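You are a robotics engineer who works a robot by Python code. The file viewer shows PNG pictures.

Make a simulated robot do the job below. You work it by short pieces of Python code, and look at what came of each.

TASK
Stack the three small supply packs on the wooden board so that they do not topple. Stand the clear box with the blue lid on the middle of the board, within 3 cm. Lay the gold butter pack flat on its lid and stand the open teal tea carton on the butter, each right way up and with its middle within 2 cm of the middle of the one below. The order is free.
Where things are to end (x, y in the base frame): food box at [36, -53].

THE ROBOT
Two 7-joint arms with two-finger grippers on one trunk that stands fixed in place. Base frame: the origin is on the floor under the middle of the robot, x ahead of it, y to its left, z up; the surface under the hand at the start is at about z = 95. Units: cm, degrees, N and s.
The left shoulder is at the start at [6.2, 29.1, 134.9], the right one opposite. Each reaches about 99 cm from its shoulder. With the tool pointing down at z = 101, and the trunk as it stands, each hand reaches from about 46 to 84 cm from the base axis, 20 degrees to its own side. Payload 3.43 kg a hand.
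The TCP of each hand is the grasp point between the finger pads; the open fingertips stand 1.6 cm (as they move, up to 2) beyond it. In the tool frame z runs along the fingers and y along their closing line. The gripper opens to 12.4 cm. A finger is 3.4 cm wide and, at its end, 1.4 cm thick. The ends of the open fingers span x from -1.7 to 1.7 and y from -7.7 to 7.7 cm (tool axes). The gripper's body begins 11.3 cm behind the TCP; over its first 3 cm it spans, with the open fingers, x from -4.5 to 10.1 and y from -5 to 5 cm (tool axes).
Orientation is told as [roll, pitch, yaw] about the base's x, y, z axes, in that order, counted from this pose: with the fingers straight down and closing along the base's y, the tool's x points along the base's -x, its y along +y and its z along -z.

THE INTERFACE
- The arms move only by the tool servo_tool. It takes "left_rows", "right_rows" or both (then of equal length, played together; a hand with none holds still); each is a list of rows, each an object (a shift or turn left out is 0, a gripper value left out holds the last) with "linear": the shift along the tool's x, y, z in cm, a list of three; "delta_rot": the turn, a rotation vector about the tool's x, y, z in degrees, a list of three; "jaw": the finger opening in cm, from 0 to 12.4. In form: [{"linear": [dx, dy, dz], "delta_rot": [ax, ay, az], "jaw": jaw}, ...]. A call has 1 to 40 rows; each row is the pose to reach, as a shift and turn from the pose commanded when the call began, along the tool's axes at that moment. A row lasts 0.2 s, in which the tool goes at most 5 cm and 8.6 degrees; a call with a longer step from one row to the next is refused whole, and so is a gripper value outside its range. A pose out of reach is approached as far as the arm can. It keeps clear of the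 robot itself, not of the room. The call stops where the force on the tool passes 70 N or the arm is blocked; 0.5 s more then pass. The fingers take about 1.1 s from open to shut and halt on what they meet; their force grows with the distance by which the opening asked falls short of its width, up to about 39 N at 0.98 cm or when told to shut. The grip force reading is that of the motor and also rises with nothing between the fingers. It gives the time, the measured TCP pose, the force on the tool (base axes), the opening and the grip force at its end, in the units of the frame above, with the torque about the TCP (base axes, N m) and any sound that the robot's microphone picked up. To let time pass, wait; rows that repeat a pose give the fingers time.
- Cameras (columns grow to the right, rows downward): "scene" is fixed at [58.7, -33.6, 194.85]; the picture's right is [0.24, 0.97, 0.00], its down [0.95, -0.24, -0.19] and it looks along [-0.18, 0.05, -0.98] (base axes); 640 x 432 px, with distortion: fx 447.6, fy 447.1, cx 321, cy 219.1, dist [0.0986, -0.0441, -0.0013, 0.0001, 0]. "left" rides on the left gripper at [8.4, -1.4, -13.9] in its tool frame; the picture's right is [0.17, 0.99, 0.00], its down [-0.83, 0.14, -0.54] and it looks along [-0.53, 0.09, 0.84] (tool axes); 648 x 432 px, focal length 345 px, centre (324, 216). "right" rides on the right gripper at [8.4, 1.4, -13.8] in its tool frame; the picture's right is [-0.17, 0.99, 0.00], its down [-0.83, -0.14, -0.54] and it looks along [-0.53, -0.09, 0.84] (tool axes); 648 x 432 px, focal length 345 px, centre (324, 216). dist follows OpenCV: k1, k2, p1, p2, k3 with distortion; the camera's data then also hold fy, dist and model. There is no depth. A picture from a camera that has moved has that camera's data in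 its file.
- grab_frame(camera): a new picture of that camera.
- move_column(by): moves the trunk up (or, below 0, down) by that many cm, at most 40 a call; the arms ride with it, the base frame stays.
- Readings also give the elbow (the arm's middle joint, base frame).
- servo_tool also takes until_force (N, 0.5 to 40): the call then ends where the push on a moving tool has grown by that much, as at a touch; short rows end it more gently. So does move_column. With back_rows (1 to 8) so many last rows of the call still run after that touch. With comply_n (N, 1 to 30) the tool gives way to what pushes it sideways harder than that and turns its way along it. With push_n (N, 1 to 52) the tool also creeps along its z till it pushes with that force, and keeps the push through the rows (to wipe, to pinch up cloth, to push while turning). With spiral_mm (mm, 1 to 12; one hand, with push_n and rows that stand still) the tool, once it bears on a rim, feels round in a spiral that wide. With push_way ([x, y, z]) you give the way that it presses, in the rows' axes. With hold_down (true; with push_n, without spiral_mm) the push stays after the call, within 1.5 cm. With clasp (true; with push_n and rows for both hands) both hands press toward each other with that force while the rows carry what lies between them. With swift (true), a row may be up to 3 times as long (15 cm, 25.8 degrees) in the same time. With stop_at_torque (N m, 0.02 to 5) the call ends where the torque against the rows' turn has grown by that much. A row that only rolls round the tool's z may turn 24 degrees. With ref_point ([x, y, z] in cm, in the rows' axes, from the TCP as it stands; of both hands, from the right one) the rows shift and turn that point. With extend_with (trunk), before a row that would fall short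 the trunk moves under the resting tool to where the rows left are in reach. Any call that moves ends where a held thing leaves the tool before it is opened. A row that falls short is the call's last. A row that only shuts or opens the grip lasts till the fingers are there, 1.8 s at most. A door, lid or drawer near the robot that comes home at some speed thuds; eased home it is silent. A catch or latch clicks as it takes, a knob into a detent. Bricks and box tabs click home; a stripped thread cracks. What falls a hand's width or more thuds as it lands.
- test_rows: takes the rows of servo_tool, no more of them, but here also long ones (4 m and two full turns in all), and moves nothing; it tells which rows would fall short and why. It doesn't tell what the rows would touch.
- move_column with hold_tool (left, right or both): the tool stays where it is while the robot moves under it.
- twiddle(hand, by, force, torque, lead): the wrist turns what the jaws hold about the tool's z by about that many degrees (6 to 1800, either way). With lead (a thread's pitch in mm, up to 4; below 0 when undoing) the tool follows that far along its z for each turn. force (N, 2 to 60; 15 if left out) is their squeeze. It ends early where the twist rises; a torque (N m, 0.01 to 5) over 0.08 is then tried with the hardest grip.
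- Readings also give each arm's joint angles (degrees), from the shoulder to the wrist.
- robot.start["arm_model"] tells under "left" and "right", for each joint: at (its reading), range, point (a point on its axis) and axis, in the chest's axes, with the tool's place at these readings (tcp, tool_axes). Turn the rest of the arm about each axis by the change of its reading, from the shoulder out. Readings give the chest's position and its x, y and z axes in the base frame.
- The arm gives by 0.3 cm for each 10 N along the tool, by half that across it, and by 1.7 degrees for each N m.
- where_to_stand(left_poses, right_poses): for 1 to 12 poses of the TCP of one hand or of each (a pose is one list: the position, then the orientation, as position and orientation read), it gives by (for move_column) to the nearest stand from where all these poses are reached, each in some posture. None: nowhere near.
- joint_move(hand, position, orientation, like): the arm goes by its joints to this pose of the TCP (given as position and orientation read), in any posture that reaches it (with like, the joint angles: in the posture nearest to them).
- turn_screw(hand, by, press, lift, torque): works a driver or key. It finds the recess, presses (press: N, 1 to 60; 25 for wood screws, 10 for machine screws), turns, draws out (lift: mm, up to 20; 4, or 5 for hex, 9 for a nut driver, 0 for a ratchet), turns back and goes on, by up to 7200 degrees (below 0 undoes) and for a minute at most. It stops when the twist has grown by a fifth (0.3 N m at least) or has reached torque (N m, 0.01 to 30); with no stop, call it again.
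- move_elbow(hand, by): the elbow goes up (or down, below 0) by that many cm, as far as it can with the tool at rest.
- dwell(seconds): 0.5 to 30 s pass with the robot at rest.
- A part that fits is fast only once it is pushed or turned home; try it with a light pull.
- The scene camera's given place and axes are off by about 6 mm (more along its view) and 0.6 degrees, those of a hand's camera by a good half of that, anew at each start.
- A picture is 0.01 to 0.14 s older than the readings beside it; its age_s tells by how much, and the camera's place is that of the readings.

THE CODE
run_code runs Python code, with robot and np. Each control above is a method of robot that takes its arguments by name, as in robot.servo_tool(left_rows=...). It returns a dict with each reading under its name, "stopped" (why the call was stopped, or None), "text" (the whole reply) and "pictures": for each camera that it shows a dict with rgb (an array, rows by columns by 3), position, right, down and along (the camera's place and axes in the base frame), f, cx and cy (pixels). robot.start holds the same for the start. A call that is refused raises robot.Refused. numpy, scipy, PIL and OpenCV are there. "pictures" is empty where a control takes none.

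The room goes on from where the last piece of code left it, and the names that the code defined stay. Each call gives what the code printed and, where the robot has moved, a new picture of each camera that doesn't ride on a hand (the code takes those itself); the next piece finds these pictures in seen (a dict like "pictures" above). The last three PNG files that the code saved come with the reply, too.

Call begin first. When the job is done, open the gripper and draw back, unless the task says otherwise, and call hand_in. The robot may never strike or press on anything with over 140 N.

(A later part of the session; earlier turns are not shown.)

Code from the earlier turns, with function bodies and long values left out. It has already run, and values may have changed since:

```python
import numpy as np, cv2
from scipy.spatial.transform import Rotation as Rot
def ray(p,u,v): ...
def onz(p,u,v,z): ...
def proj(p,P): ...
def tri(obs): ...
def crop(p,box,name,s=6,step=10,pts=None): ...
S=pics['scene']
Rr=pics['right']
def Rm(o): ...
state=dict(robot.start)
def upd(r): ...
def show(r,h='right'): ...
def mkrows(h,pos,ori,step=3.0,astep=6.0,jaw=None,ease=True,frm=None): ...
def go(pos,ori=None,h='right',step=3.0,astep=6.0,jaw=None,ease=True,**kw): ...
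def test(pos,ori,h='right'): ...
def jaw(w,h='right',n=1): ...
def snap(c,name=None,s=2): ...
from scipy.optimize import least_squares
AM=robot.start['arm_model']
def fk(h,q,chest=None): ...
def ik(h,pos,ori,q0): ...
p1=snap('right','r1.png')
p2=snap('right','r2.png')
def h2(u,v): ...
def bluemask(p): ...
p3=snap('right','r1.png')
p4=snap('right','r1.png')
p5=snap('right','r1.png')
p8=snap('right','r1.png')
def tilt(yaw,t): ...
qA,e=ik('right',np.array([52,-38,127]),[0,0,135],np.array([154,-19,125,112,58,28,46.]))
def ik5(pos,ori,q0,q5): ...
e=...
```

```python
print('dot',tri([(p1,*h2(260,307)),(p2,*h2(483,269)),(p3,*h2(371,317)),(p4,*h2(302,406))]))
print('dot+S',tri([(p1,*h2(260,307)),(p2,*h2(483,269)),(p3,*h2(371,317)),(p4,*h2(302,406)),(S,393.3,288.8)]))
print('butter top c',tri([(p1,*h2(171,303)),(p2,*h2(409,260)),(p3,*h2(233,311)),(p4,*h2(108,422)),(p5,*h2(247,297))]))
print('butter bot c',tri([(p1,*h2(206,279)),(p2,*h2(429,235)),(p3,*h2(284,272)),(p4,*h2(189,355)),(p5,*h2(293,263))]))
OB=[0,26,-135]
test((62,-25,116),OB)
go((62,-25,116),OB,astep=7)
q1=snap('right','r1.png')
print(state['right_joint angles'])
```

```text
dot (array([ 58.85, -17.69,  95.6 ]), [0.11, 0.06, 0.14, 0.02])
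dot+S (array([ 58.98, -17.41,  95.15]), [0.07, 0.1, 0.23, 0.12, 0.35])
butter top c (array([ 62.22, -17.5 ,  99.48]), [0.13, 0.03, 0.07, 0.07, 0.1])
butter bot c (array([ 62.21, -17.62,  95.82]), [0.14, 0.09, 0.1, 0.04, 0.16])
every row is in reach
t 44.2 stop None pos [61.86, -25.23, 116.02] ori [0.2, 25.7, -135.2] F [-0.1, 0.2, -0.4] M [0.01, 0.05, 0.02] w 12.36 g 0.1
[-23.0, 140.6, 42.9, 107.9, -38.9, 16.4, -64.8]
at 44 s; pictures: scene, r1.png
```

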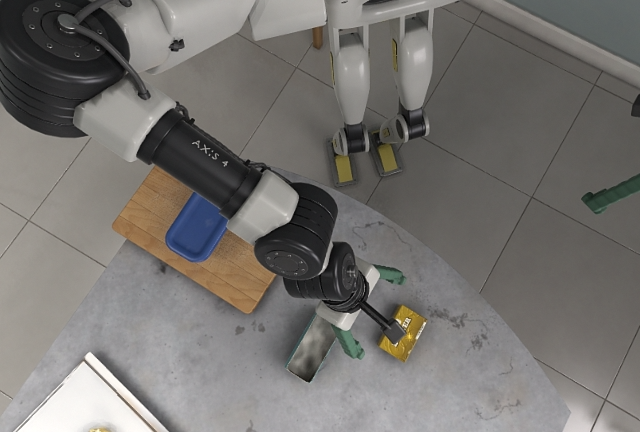

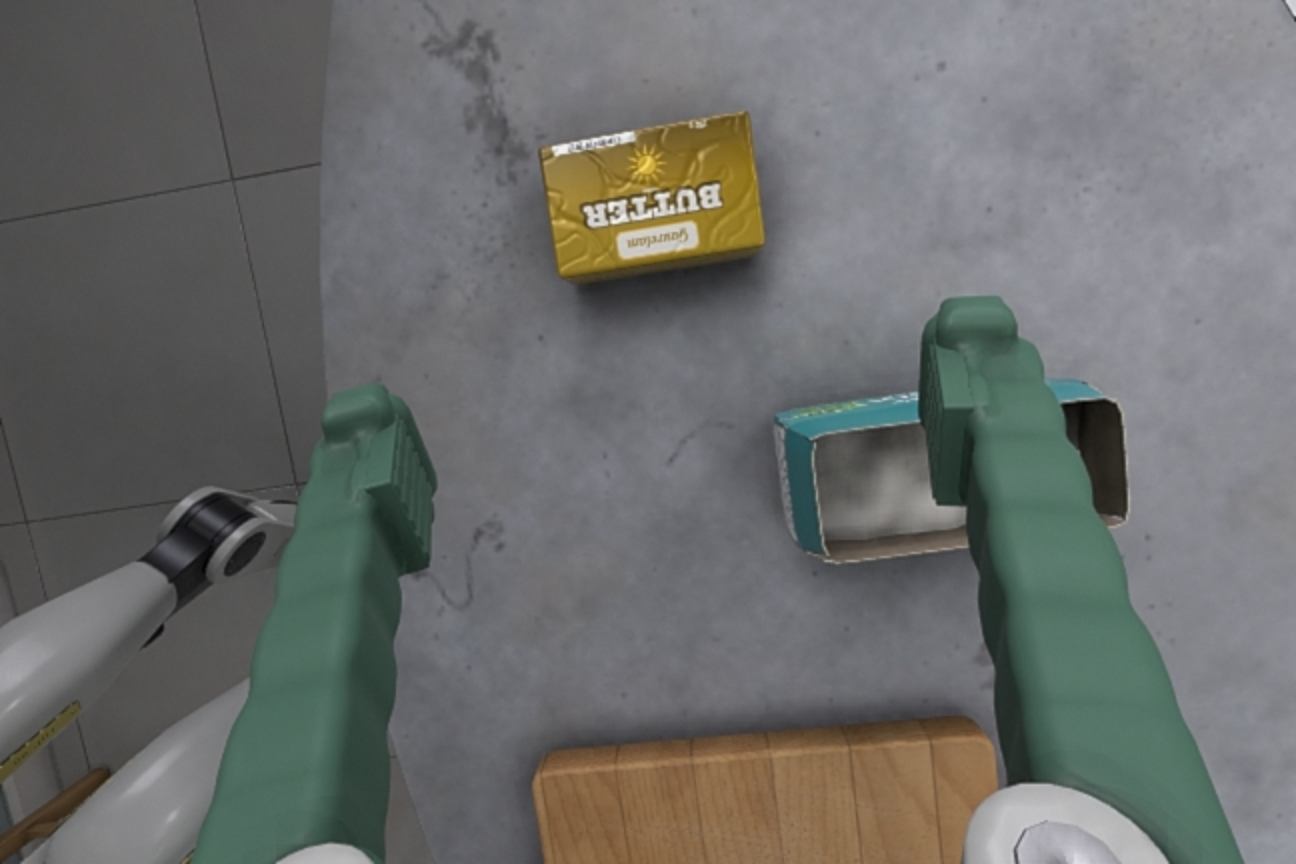

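```python
def O(p,u,v): return (p,*h2(u,v))
tracks={
'B1':[O(p1,171,303),O(p2,409,260),O(p3,233,311),O(p4,108,422),O(p5,247,297),O(q1,561,277),(S,402,304.5),(Rr,565.5,251.5)],
'B2':[O(p1,80,315),O(p2,300,276),O(p3,75,336),O(p5,97,321),O(q1,539,148),(S,427,319.5),(Rr,588,269.5)],
'B3':[O(p2,211,67),O(q1,749,111),(S,404.5,362)],
'B4':[O(p1,78,126),O(p2,336,45),O(q1,765,245),(S,379,346)],
'B1b':[O(p1,206,279),O(p2,429,235),O(p3,284,272),O(p4,189,355),O(p5,293,263),O(q1,577,284)],
'B4b':[O(p1,125,118),O(p2,365,42),O(q1,755,257)],
'dot':[O(p1,260,307),O(p2,483,269),O(p3,371,317),O(p4,302,406),O(q1,541,338),(S,393.3,288.8)],
'T1':[(S,317.7,312),(Rr,452,271),O(q1,829,561),O(p1,297,86)],
'T2':[(S,341.5,326.5),(Rr,479,287),O(q1,813,437),O(p1,190,103)],
'T3':[(S,309,382.5),(Rr,416.5,333.5),O(q1,1119,401)],
'T4':[(S,286,368.5),(Rr,392.5,320.5),O(q1,1128,520)],
}
def corr(p,x):
    A=np.array([p['right'],p['down'],p['along']]).T
    d=dict(p);d['position']=np.array(p['position'])+A@x[:3]
    B=A@Rot.from_rotvec(x[3:],degrees=True).as_matrix()
    d['right'],d['down'],d['along']=B.T;return d
names=list(tracks);X0=np.concatenate([tri(tracks[n])[0] for n in names])
def res(x):
    out=[x[:3]/0.3,x[3:6]/0.35,x[6:9]/0.6,x[9:12]/0.6]
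    for i,n in enumerate(names):
        P=x[12+3*i:15+3*i]
        for p,u,v in tracks[n]:
            pc=corr(p,x[6:12] if 'dist' in p else x[:6])
            out.append((proj(pc,P)-[u,v])/(0.7 if 'dist' in p else 1.2))
    return np.concatenate(out)
s=least_squares(res,np.r_[np.zeros(12),X0],loss='soft_l1')
CR=s.x[:6];CS=s.x[6:12];print(CR.round(2),CS.round(2),np.sqrt(np.mean(s.fun**2)))
PT={n:s.x[12+3*i:15+3*i] for i,n in enumerate(names)}
for n in names: print(n,PT[n].round(2))
print('butter',np.mean([PT[k] for k in['B1','B2','B3','B4']],0),'tea',np.mean([PT[k] for k in['T1','T2','T3','T4']],0))
for p,z in [(p3,102),(p2,102),(S,102),(p8,104.1)]:
    pc=corr(p,CS if 'dist' in p else CR);c=bluemask(p);P=np.array([onz(pc,u,v,z)[:2] for u,v in c],np.float32)
    r=cv2.minAreaRect(P);print(z,np.round(r[0],2),np.round(r[1],2),round(r[2],1))
```

```text
[-0.48 -0.43  0.17  0.02  0.16 -0.52] [ 0.15  0.06  0.7  -0.   -0.09 -0.13] 0.5390098772684226
B1 [ 62.67 -17.27  99.03]
B2 [ 66.8  -13.11  99.07]
B3 [ 73.8  -19.89  98.58]
B4 [ 69.52 -24.17  99.02]
B1b [ 62.66 -17.4   95.38]
B4b [ 69.4  -24.14  95.46]
dot [ 59.27 -17.5   95.18]
T1 [ 59.98 -34.42 103.23]
T2 [ 63.75 -30.62 102.97]
T3 [ 72.25 -39.33 103.15]
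T4 [ 68.77 -42.93 103.07]
butter [ 68.19726808 -18.61045941  98.92536481] tea [ 66.18873425 -36.8242086  103.10402992]
102 [ 51.65 -26.21] [ 9.54 16.7 ] 45.3
102 [ 51.86 -26.28] [ 9.61 16.8 ] 45.3
102 [ 51.6  -26.16] [ 9.64 16.93] 45.0
104.1 [ 36.28 -52.91] [ 9.49 16.63] 45.8
at 44 s; pictures: none, as the robot has not moved
```

```python
OB=[0,26,-134.7]
test((67.9,-18.9,107),OB)
go((67.9,-18.9,107),OB,step=2.5)
q2=snap('right','r1.png')
pc=corr(q2,CR)
print([ (proj(pc,PT[k])*2+.5).round(0) for k in ['B1','B2','B3','B4']])
test((67.9,-18.9,98.1),OB)
print(state['right_joint angles'])
```

```text
every row is in reach
t 47.0 stop None pos [68.01, -18.75, 106.97] ori [-0.3, 26.2, -134.9] F [0.1, 0.0, 0.9] M [-0.04, 0.01, -0.02] w 12.36 g 0.1
[array([557., 501.]), array([531., 337.]), array([810., 293.]), array([832., 468.])]
every row is in reach
[-47.1, 146.7, 61.2, 93.5, -45.5, 7.8, -71.4]
at 47 s; pictures: scene, r1.png
```

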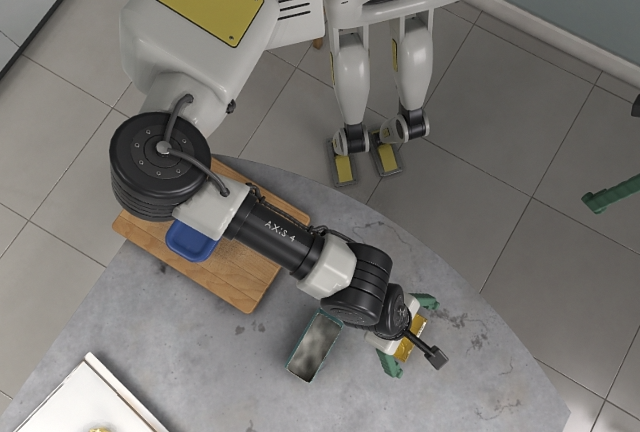

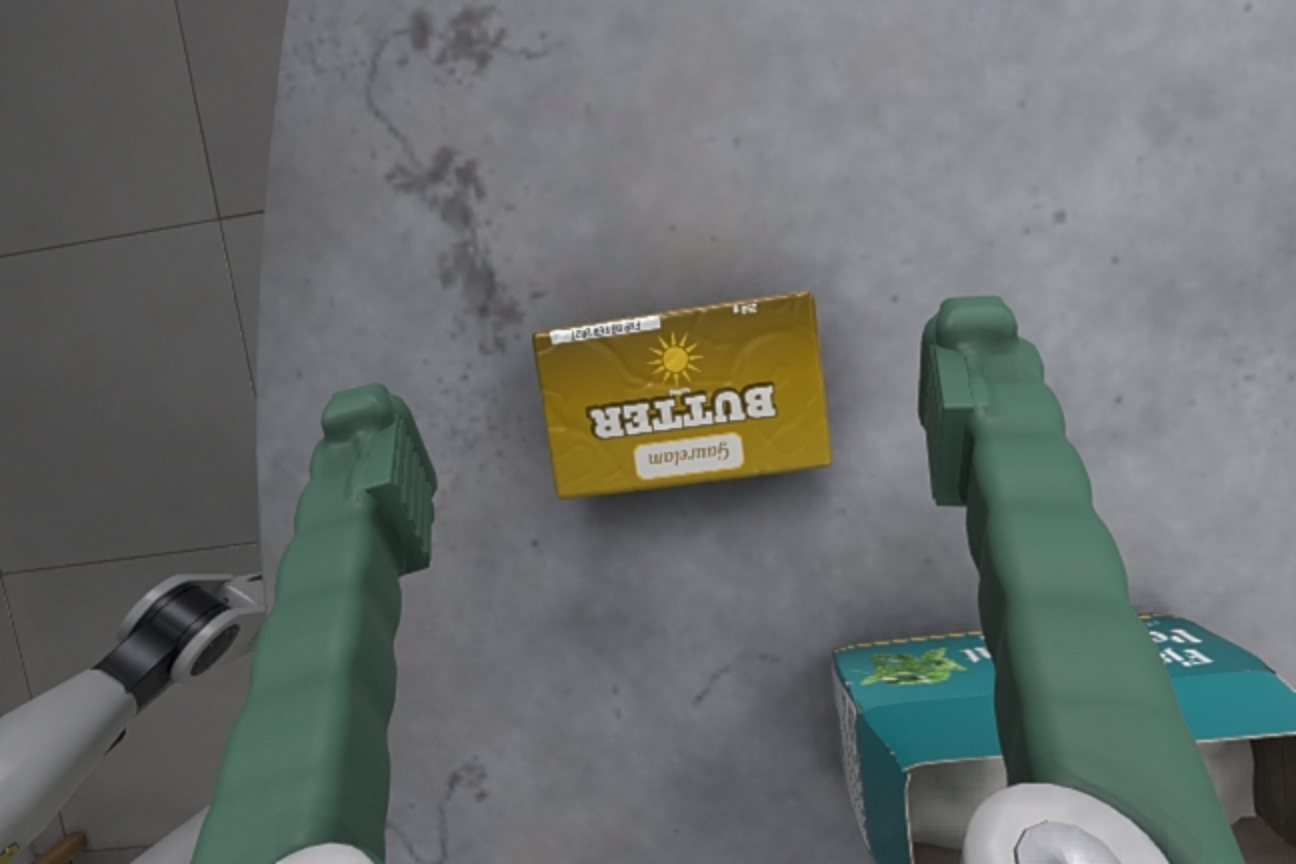

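```python
r=go((68.0,-18.85,98.15),OB,step=1.2,until_force=4)
q3=snap('right','r1.png')
if not r['stopped']:
    r=upd(robot.servo_tool(right_rows=[{'jaw':w} for w in [11.5,10.8,10.3,10.0,9.7,9.7]]));show(r)
    q4=snap('right','r2.png')
```

```text
t 50.5 stop stopped in row 9 (right hand): the force on the tool changed by as much as was asked; the commanded pose now lies on the row's line, as far along as the tool got pos [67.9, -18.95, 100.89] ori [0.0, 26.1, -134.9] F [0.3, -0.5, 0.0] M [-0.03, -0.03, 0.02] w 12.36 g 0.3
at 50 s; pictures: scene, r1.png
```

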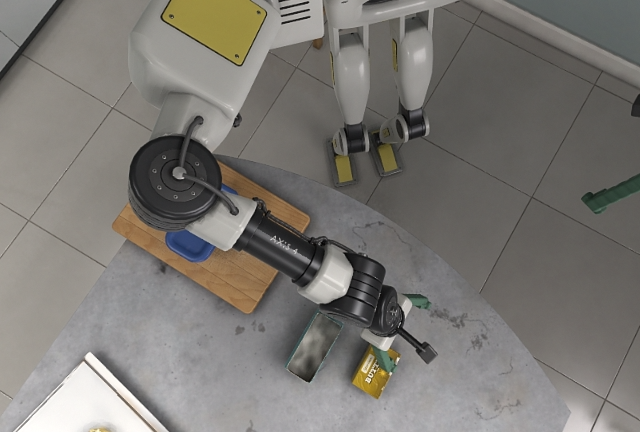

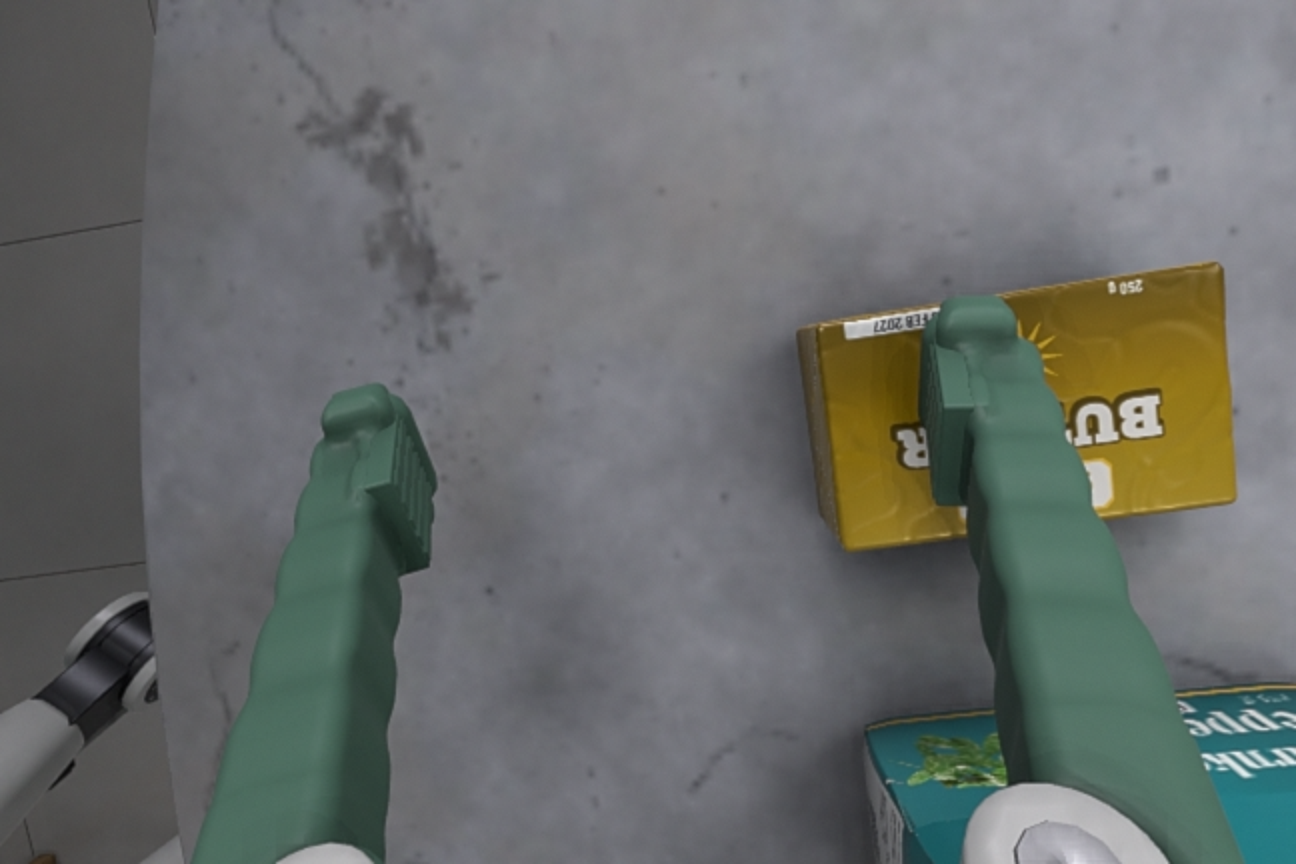

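```python
print(r['text'])
go((67.9,-18.95,108),OB,step=1.5)
q4=snap('right','r1.png')
show(upd(robot.dwell(seconds=1.5)))
q5=snap('right','r2.png')
print(np.abs(q4['rgb'].astype(int)-q5['rgb']).mean())
```

```text
time: 50.5
left_position: [49.97, 22.04, 118.0]
left_orientation: [0.1, -0.1, 25.1]
left_contact_force: [0.3, 0.9, 0.4]
left_moment: [-0.01, 0.04, 0.0]
left_width: 12.41
left_grip_force: 0.1
left_joint angles: [152.5, 29.8, -115.7, 111.8, -73.3, 29.1, -166.3]
left_elbow: [34.63, 45.78, 154.97]
right_position: [67.9, -18.95, 100.89]
right_orientation: [0.0, 26.1, -134.9]
right_contact_force: [0.3, -0.5, 0.0]
right_moment: [-0.03, -0.03, 0.02]
right_width: 12.36
right_grip_force: 0.3
right_joint angles: [-54.6, 146.8, 61.9, 91.6, -42.8, 3.0, -74.6]
right_elbow: [39.7, -47.6, 139.53]
right joints allow a turn about the tool's z of: [250.0, -90.0]
trunk travel left (down, up): [-49.3, 9.8]
chest position: [4.65, 0.04, 134.89]
chest axes: [[0.9172, 0.0, -0.3983], [0.0, 1.0, 0.0], [0.3983, 0.0, 0.9172]]
stopped in row 9 (right hand): the force on the tool changed by as much as was asked; the commanded pose now lies on the row's line, as far along as the tool got
t 53.1 stop None pos [68.0, -18.9, 107.89] ori [0.0, 26.0, -134.3] F [-0.2, -0.5, 0.4] M [-0.02, -0.01, -0.02] w 12.36 g 0.1
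t 54.6 stop None pos [68.0, -18.9, 107.88] ori [0.0, 26.0, -134.3] F [-0.8, -0.2, 0.1] M [-0.02, -0.01, -0.02] w 12.36 g 0.0
2.5483241407559825
at 55 s; pictures: scene, r1.png, r2.png
```

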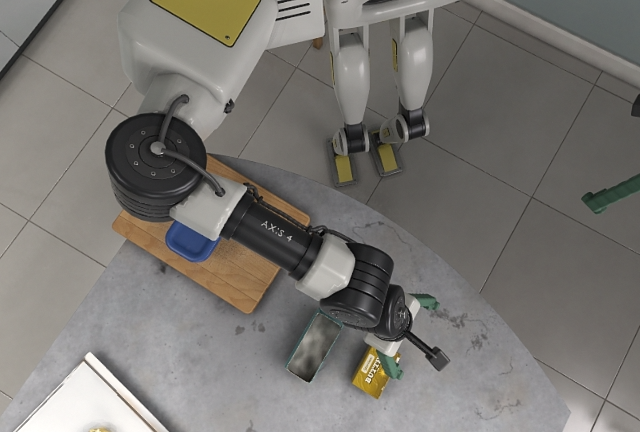

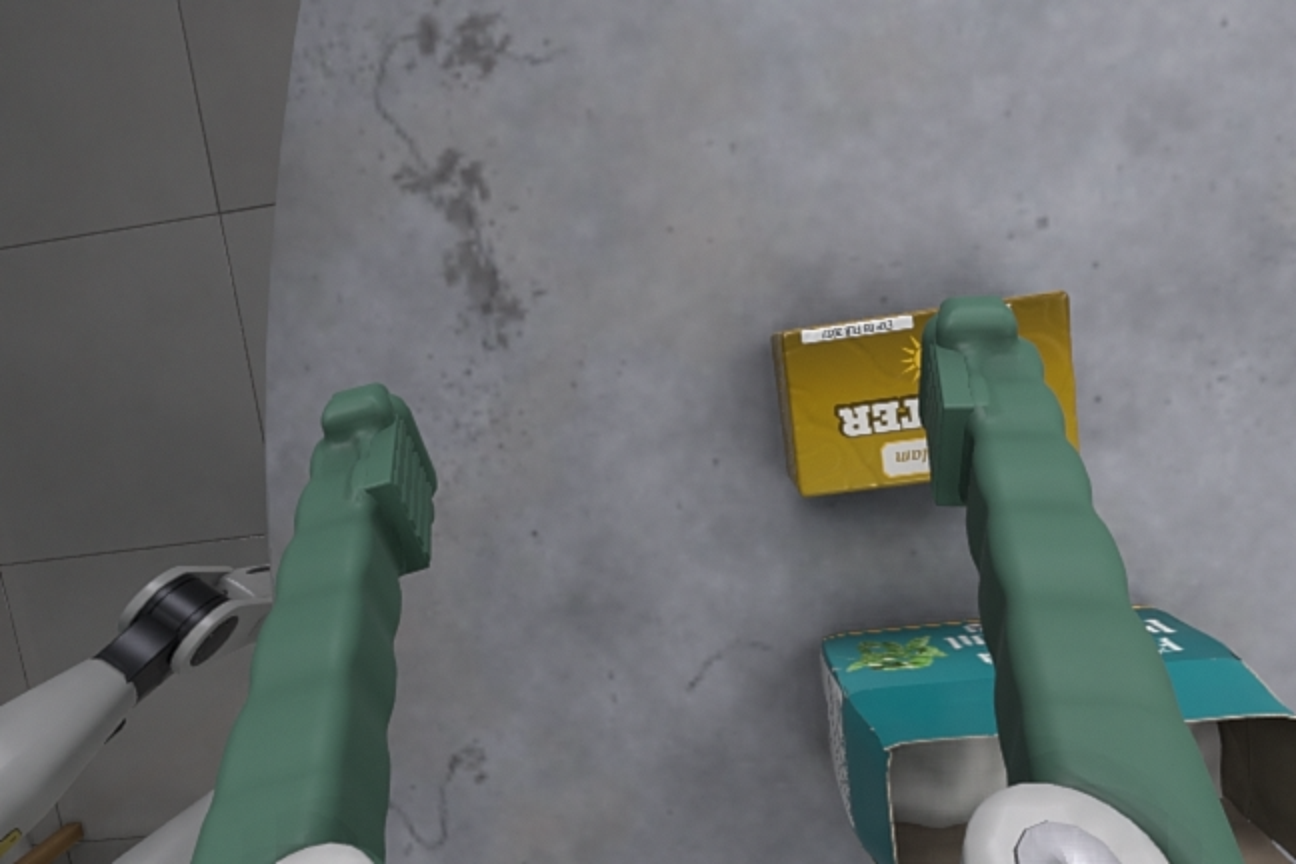

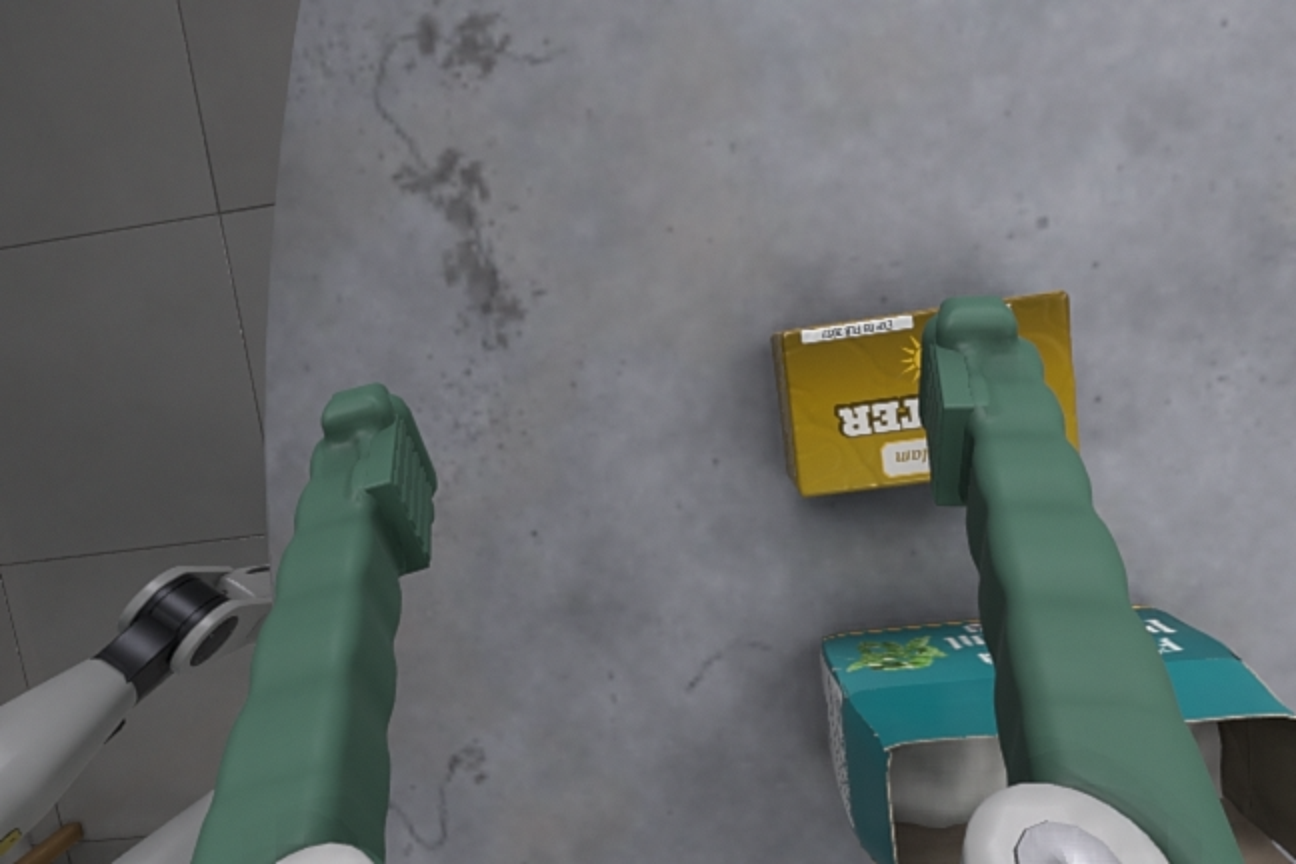

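```python
a=corr(q3,CR);b=corr(q5,CR)
c3=[onz(a,*h2(*uv),98.95) for uv in [(845,551),(817,324),(1222,262),(1237,502)]]
c5=[onz(b,*h2(*uv),98.95) for uv in [(803,497),(782,333),(1069,291)]]
print(np.round(c3,2),np.round(c5,2))
BC=np.mean(c3,0);print(BC,(c5[0]+c5[2])/2)
for i,j in [(0,3),(1,2)]:
    d=c3[j]-c3[i];print(np.degrees(np.arctan2(d[1],d[0])),np.linalg.norm(d))
for t in [0,10,15,20,26]:
    for z in [107,98.2]:
        q,e=ik('right',np.array([BC[0],BC[1],z]),[0,t,-135],np.array(state['right_joint angles']));print(t,z,q.round(0),round(e,2))
for t in [-20,-10,0,10]:
    for z in [107,98.2]:
        q,e=ik('right',np.array([BC[0],BC[1],z]),[0,t,135],np.array([-50,146,70,85,-70,10,10.]));print('side',t,z,q.round(0),round(e,2))
```

```text
[[ 68.13 -24.41  98.95]
 [ 72.34 -20.12  98.95]
 [ 79.32 -26.95  98.95]
 [ 75.13 -31.24  98.95]] [[ 68.07 -24.56  98.95]
 [ 72.24 -20.19  98.95]
 [ 79.35 -27.06  98.95]]
[ 73.73150195 -25.68145349  98.95      ] [ 73.70818682 -25.81131954  98.95      ]
-44.313288686402466 9.780854624341927
-44.35965844517827 9.773768392435018
0 107 [-61. 147.  87.  73. -80.   3. -94.] 8.01
0 98.2 [-66. 147.  82.  73. -71.   2. -94.] 8.1
10 107 [-61. 147.  87.  72. -75.   5. -95.] 4.37
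10 98.2 [-66. 147.  80.  72. -65.   4. -95.] 4.53
15 107 [-61. 147.  86.  71. -72.   6. -95.] 2.56
15 98.2 [-66. 147.  79.  71. -61.   5. -95.] 2.79
20 107 [-61. 147.  86.  70. -69.   7. -96.] 0.78
20 98.2 [-66. 147.  78.  71. -57.   6. -95.] 1.08
26 107 [-49. 147.  58.  78. -44.  17. -83.] 0.01
26 98.2 [-58. 147.  60.  75. -40.  12. -86.] 0.01
side -20 107 [-59. 147.  81.  64. -77.  25.  -8.] 10.05
side -20 98.2 [-66. 147.  79.  64. -70.  22.  -9.] 10.19
side -10 107 [-60. 147.  85.  68. -79.  14.  -7.] 8.87
side -10 98.2 [-66. 147.  81.  68. -71.  12.  -7.] 8.96
side 0 107 [-61. 147.  87.  73. -80.   3.  -4.] 8.02
side 0 98.2 [-66. 147.  82.  73. -71.   2.  -4.] 8.1
side 10 107 [-62. 147.  89.  78. -81.  -7.  -1.] 7.57
side 10 98.2 [-66. 147.  82.  78. -71.  -8.  -1.] 7.71
at 55 s; pictures: none, as the robot has not moved
```

```python
OB=[0,26,-134.3]
go((73.6,-25.85,108),OB,step=2.5)
go((73.6,-25.85,102.3),OB,step=1.5,until_force=4)
q6=snap('right','r1.png')
print([(proj(corr(q6,CR),P)*2+.5).round(0) for P in c3])
```

```text
t 56.1 stop None pos [73.53, -25.84, 108.1] ori [-0.2, 25.8, -134.4] F [-0.2, -0.6, 0.5] M [0.03, 0.0, -0.01] w 12.36 g 0.0
t 59.0 stop None pos [73.66, -25.87, 102.36] ori [0.4, 26.2, -134.1] F [0.3, -0.3, 0.1] M [0.03, 0.01, 0.0] w 12.36 g 0.1
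[array([523., 543.]), array([490., 340.]), array([834., 290.]), array([858., 502.])]
at 59 s; pictures: scene, r1.png
```

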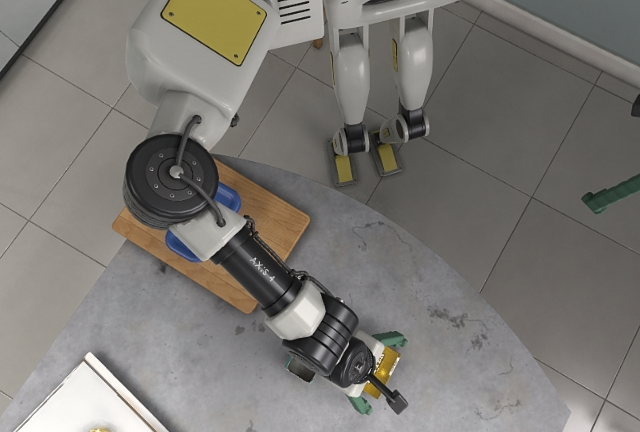

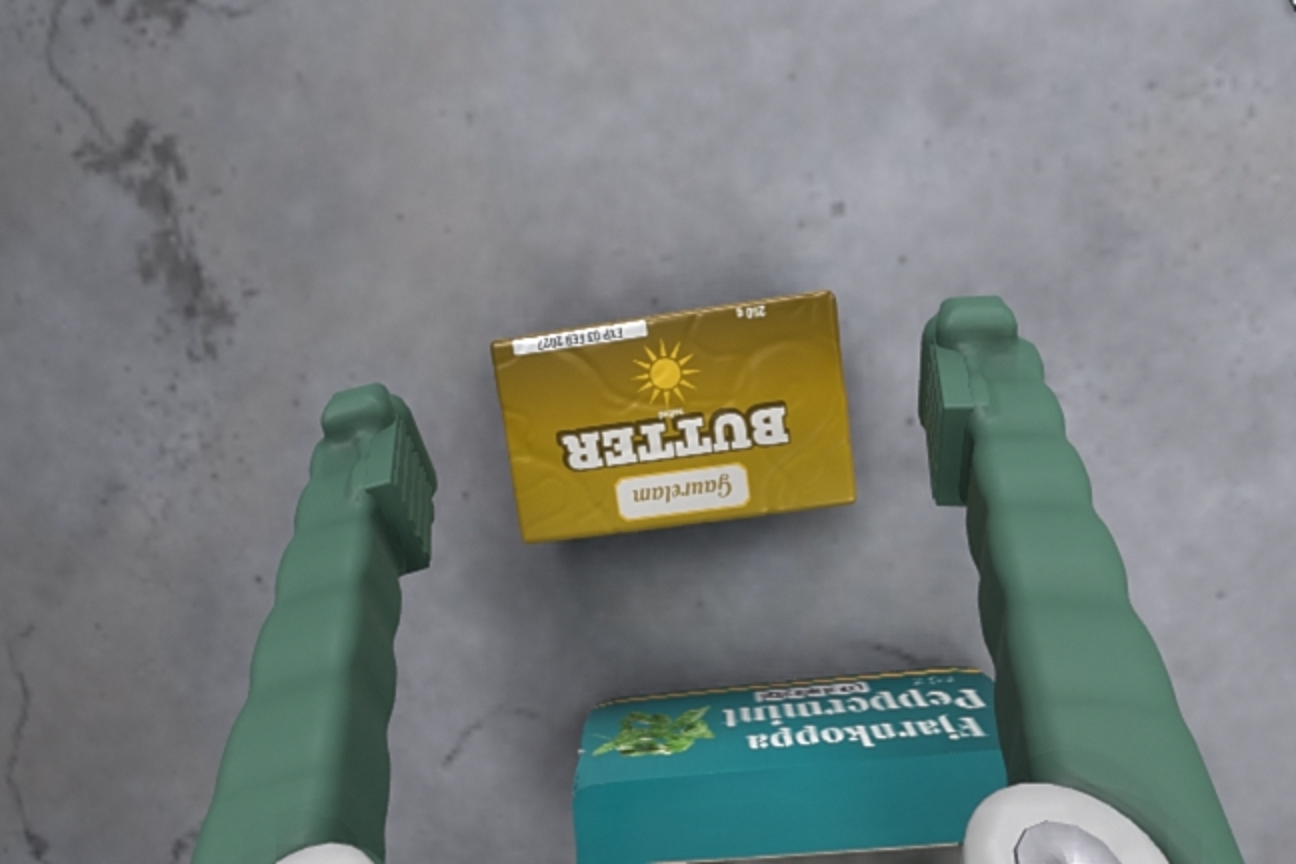

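```python
r=go((73.65,-25.8,97.9),OB,step=0.8,until_force=3)
q7=snap('right','r1.png')
if not r['stopped']:
    r=upd(robot.servo_tool(right_rows=[{'jaw':w} for w in [11.5,10.8,10.3,10.0,9.7,9.7]]));show(r)
    q8=snap('right','r2.png')
```

```text
t 61.4 stop None pos [73.77, -25.67, 97.87] ori [-0.2, 25.9, -134.2] F [-0.5, -0.2, -0.1] M [0.01, -0.03, 0.01] w 12.36 g 0.1
t 63.4 stop None pos [73.77, -25.69, 97.88] ori [-0.1, 25.9, -134.2] F [0.2, 1.0, -0.4] M [0.03, 0.01, 0.02] w 10.79 g 37.5
at 63 s; pictures: scene, r1.png, r2.png
```

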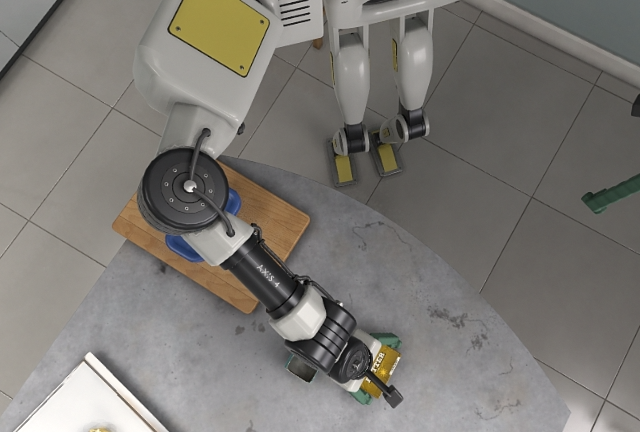

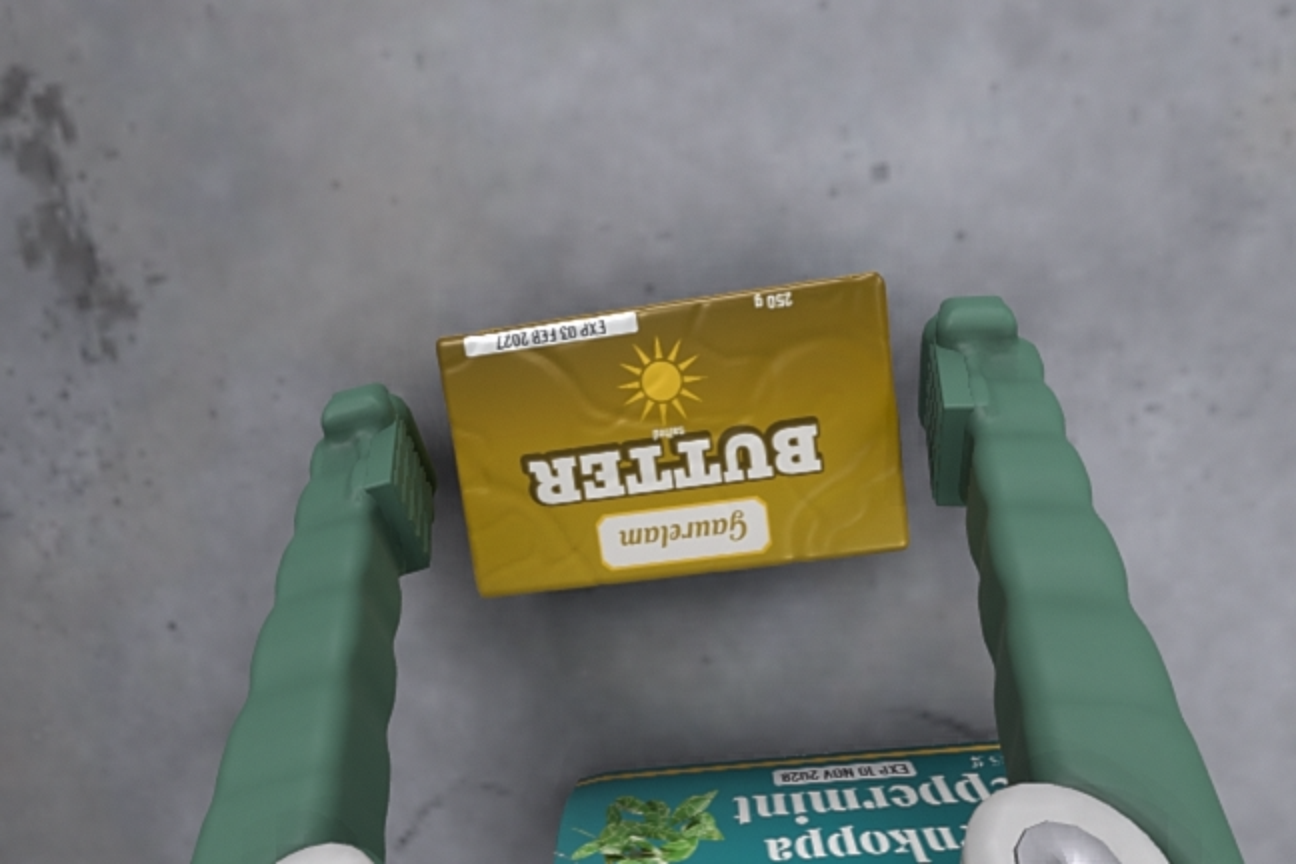

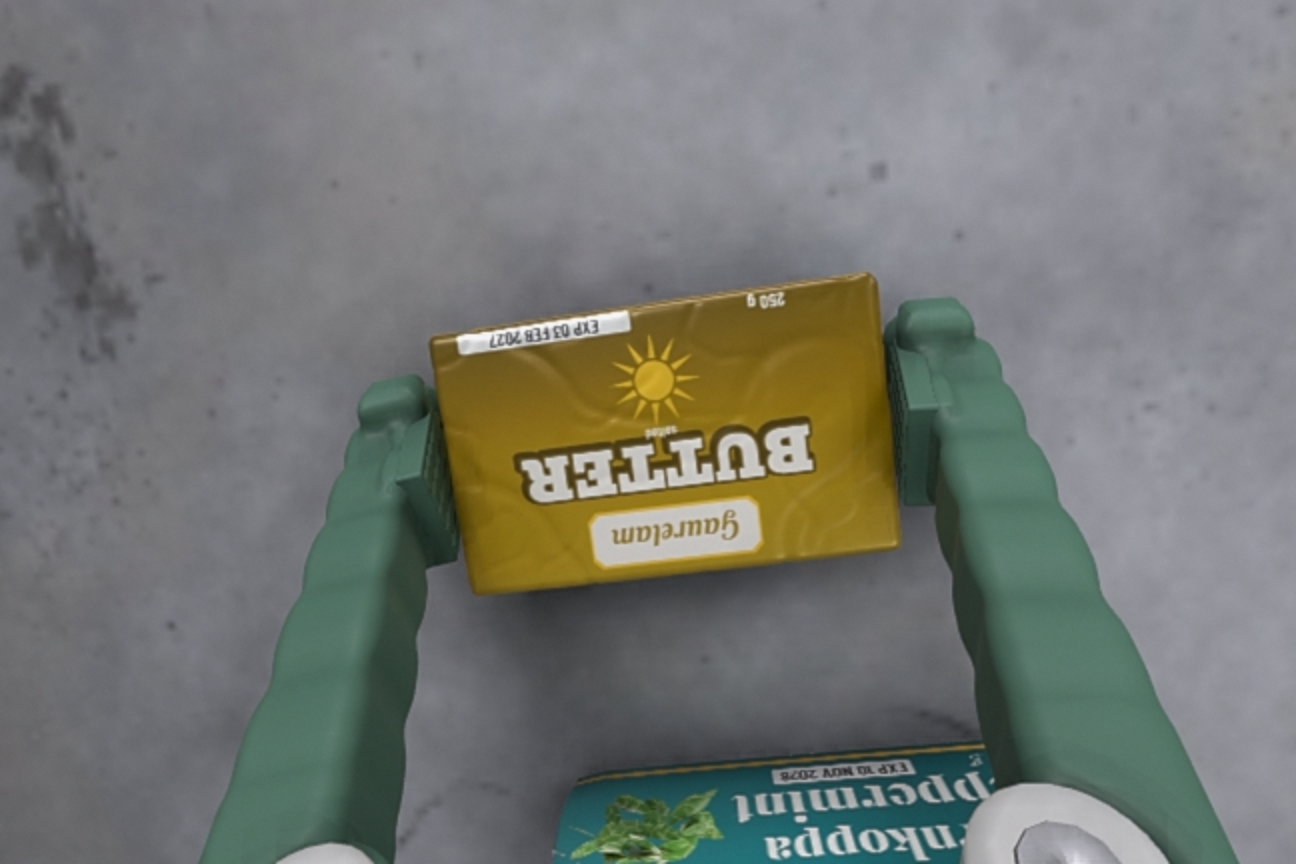

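```python
jaw(10.2,n=2)
go((73.75,-25.7,101),OB,step=1.2)
show(upd(robot.dwell(seconds=0.5)))
go((73.5,-25.9,109.5),OB,step=2)
q9=snap('right','r1.png')
test((50.5,-28.3,109.5),OB);test((50.5,-28.3,98),OB)
for z in (98,108): print(ik('right',np.array([50.5,-28.3,z]),[0,0,135],np.array([-40,146,60,110,-70,10,20.])))
```

```text
t 64.0 stop None pos [73.76, -25.69, 97.88] ori [-0.1, 25.9, -134.2] F [0.1, -0.6, -0.3] M [0.06, 0.04, -0.01] w 10.79 g 20.4
t 65.1 stop None pos [73.69, -25.69, 100.95] ori [-0.1, 25.9, -134.2] F [-0.5, -0.1, -2.4] M [0.03, -0.02, -0.01] w 10.79 g 21.1
t 65.6 stop None pos [73.68, -25.68, 100.95] ori [-0.1, 25.9, -134.2] F [0.6, -0.1, -2.8] M [-0.01, -0.02, -0.02] w 10.79 g 21.0
t 68.1 stop None pos [73.37, -25.98, 109.45] ori [-0.1, 26.0, -134.5] F [-0.8, 0.2, -2.8] M [0.06, -0.01, -0.03] w 10.79 g 19.5
every row is in reach
every row is in reach
(array([-44.1550389 , 144.40889351,  51.70487913, 112.50201262,
       -60.3347275 ,   6.95763727,  27.80933019]), np.float64(0.006993320697430288))
(array([-30.93638056, 144.18562398,  52.17060423, 114.99053677,
       -64.19933261,  18.61166339,  29.09429489]), np.float64(0.006710243984552396))
at 68 s; pictures: scene, r1.png
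```

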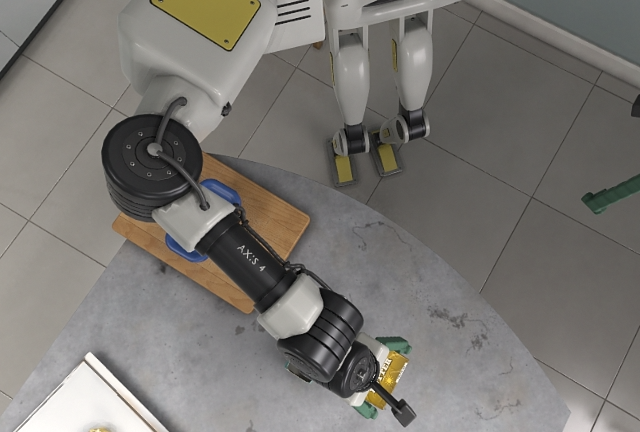

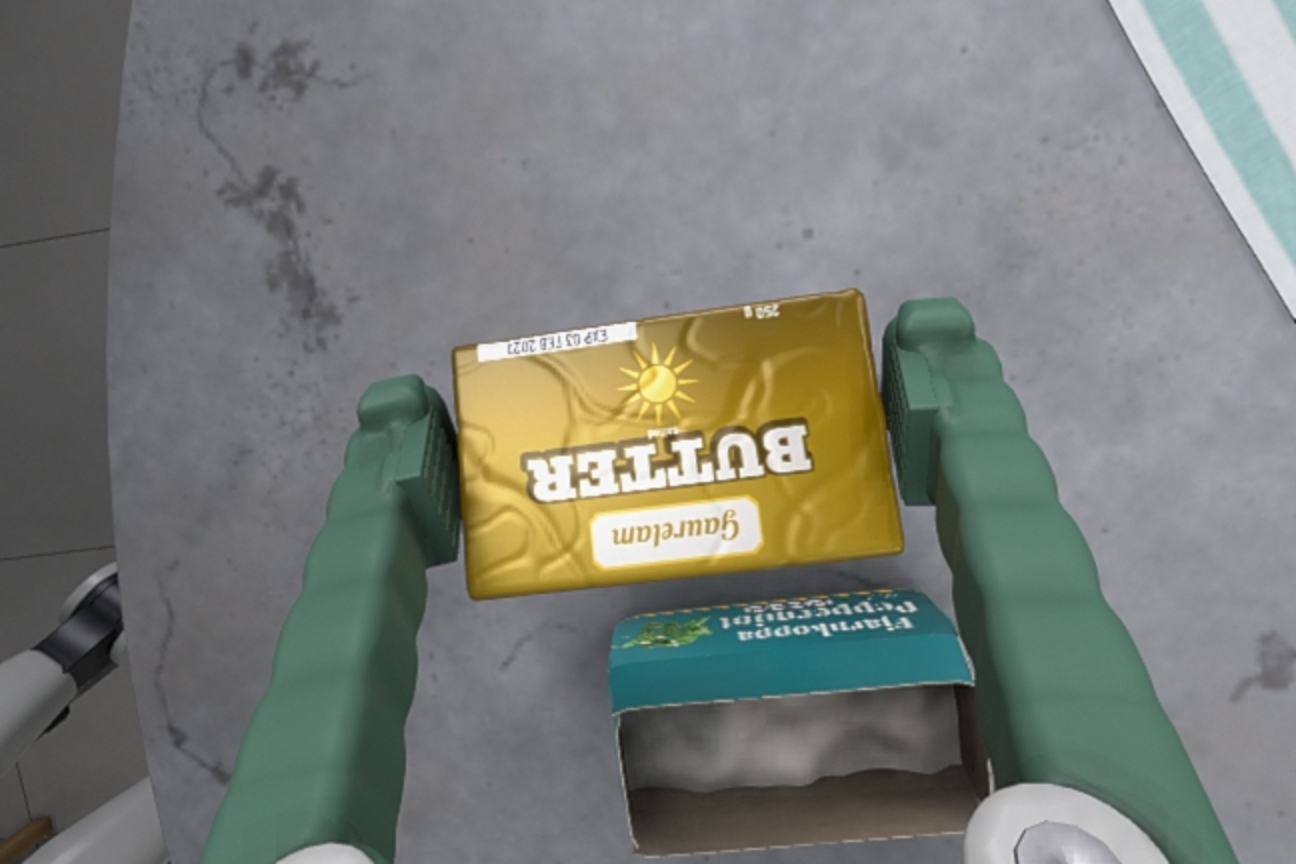

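```python
jaw(9.85,n=2)
go((68,-23.5,111),OB,step=1.5)
go((50.5,-28.3,109),OB,step=2)
go((50.5,-28.3,101.5),OB,step=1.5)
q10=snap('right','r1.png')
```

```text
t 68.7 stop None pos [73.39, -25.98, 109.47] ori [-0.1, 26.0, -134.5] F [0.1, -0.7, -2.6] M [0.04, 0.01, -0.02] w 10.79 g 30.1
t 70.4 stop None pos [68.05, -23.47, 111.03] ori [-0.1, 26.1, -134.4] F [-0.1, 0.5, -2.1] M [0.02, -0.01, 0.01] w 10.79 g 30.1
t 74.3 stop None pos [50.48, -28.21, 108.92] ori [-0.1, 26.0, -134.4] F [-0.1, -0.6, -2.1] M [0.02, 0.01, 0.0] w 10.79 g 30.1
t 76.5 stop None pos [50.62, -28.46, 101.51] ori [0.5, 26.2, -134.2] F [-0.6, 0.0, -1.8] M [0.01, 0.0, 0.02] w 10.79 g 30.1
at 77 s; pictures: scene, r1.png
```

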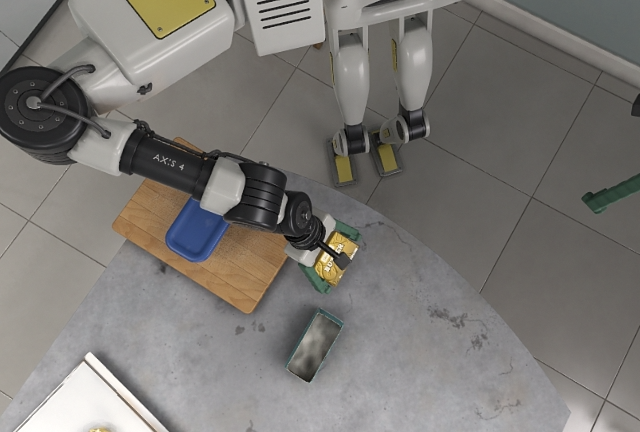

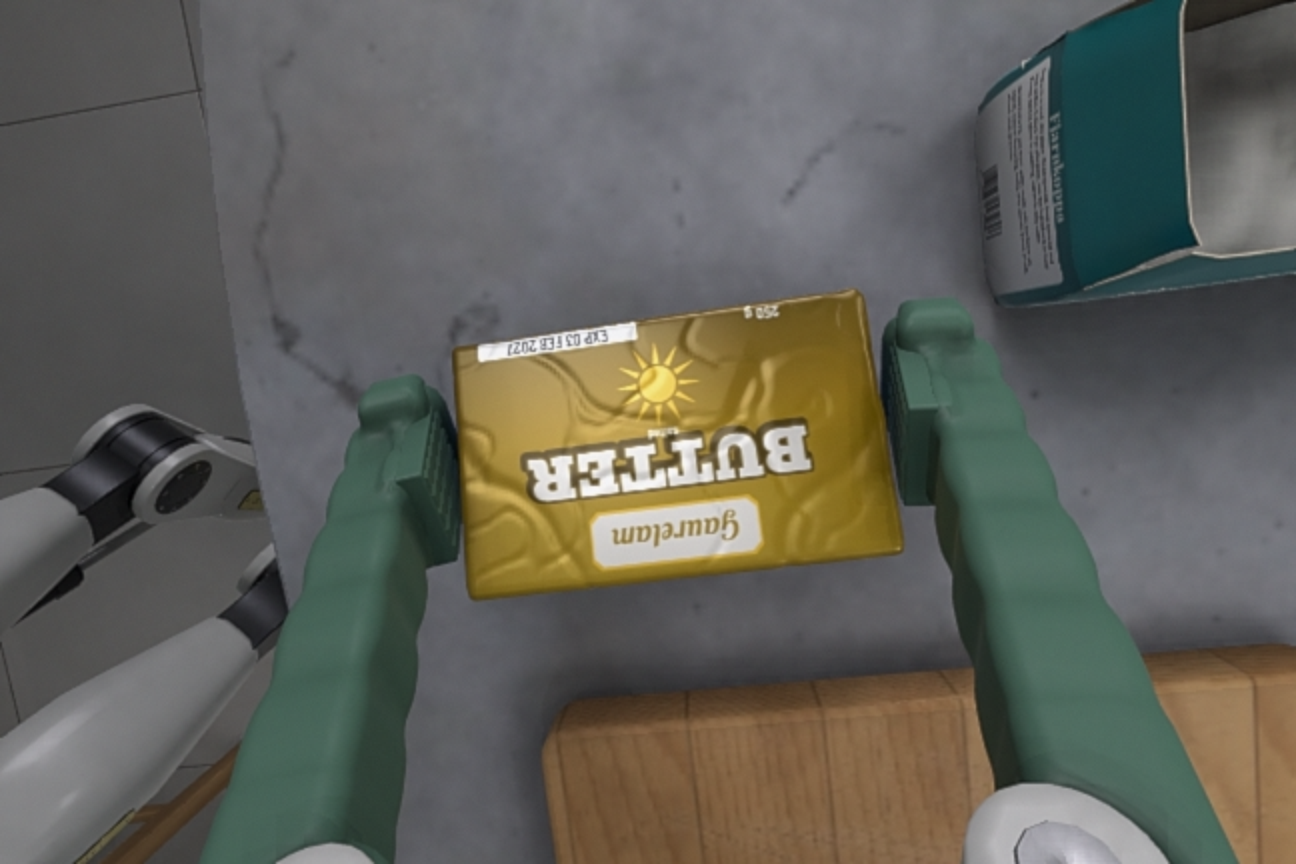

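```python
go((50.6,-28.3,99.2),OB,step=0.4,ease=False,until_force=4)
jaw(10.25,n=2)
go((50.6,-28.3,97.8),OB,step=0.15,ease=False,until_force=5)
show(upd(robot.dwell(seconds=0.5)))
q11=snap('right','r1.png')
```

```text
t 78.1 stop None pos [50.52, -28.17, 99.31] ori [-0.1, 26.1, -134.5] F [0.1, -0.4, -3.1] M [0.02, 0.0, -0.01] w 10.79 g 29.7
t 78.6 stop None pos [50.54, -28.18, 99.32] ori [-0.1, 26.1, -134.4] F [-0.6, -0.4, -2.1] M [0.0, 0.03, 0.03] w 10.79 g 16.6
t 80.2 stop stopped in row 5 (right hand): the force on the tool changed by as much as was asked; the commanded pose now lies on the row's line, as far along as the tool got pos [50.53, -28.32, 98.95] ori [-0.2, 26.0, -134.4] F [0.1, 0.1, -3.0] M [0.03, 0.03, -0.03] w 10.79 g 16.4
t 80.7 stop None pos [50.54, -28.31, 98.96] ori [-0.2, 26.1, -134.4] F [0.1, -0.1, -1.5] M [0.01, -0.02, -0.01] w 10.79 g 16.9
at 81 s; pictures: scene, r1.png
```

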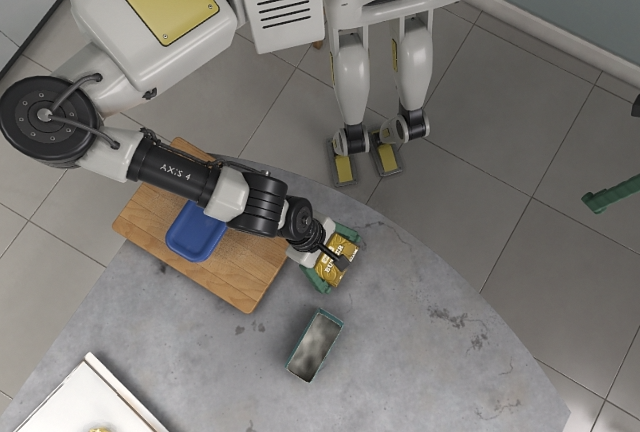

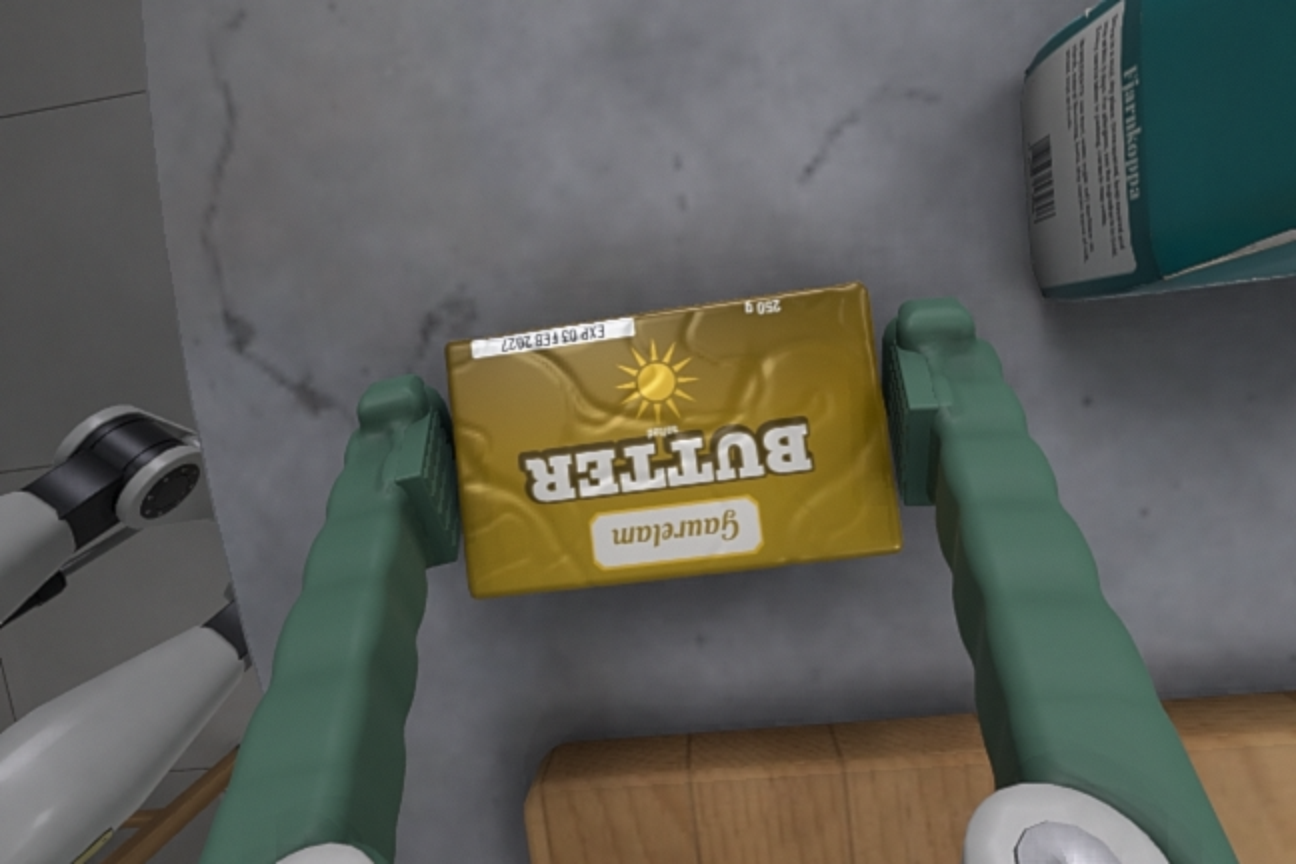

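```python
go((50.15,-28.7,97.85),OB,step=0.15,ease=False,until_force=8)
show(upd(robot.dwell(seconds=0.5)))
q11=snap('right','r1.png')
```

```text
t 83.1 stop stopped in row 9 (right hand): the force on the tool changed by as much as was asked; the commanded pose now lies on the row's line, as far along as the tool got pos [50.08, -28.51, 98.07] ori [0.2, 25.7, -134.3] F [0.7, 0.6, -2.9] M [0.03, 0.02, 0.02] w 10.79 g 16.2
t 83.6 stop None pos [50.09, -28.5, 98.08] ori [0.2, 25.7, -134.3] F [0.9, 0.0, -1.8] M [0.01, -0.01, 0.03] w 10.79 g 16.4
at 84 s; pictures: scene, r1.png
```

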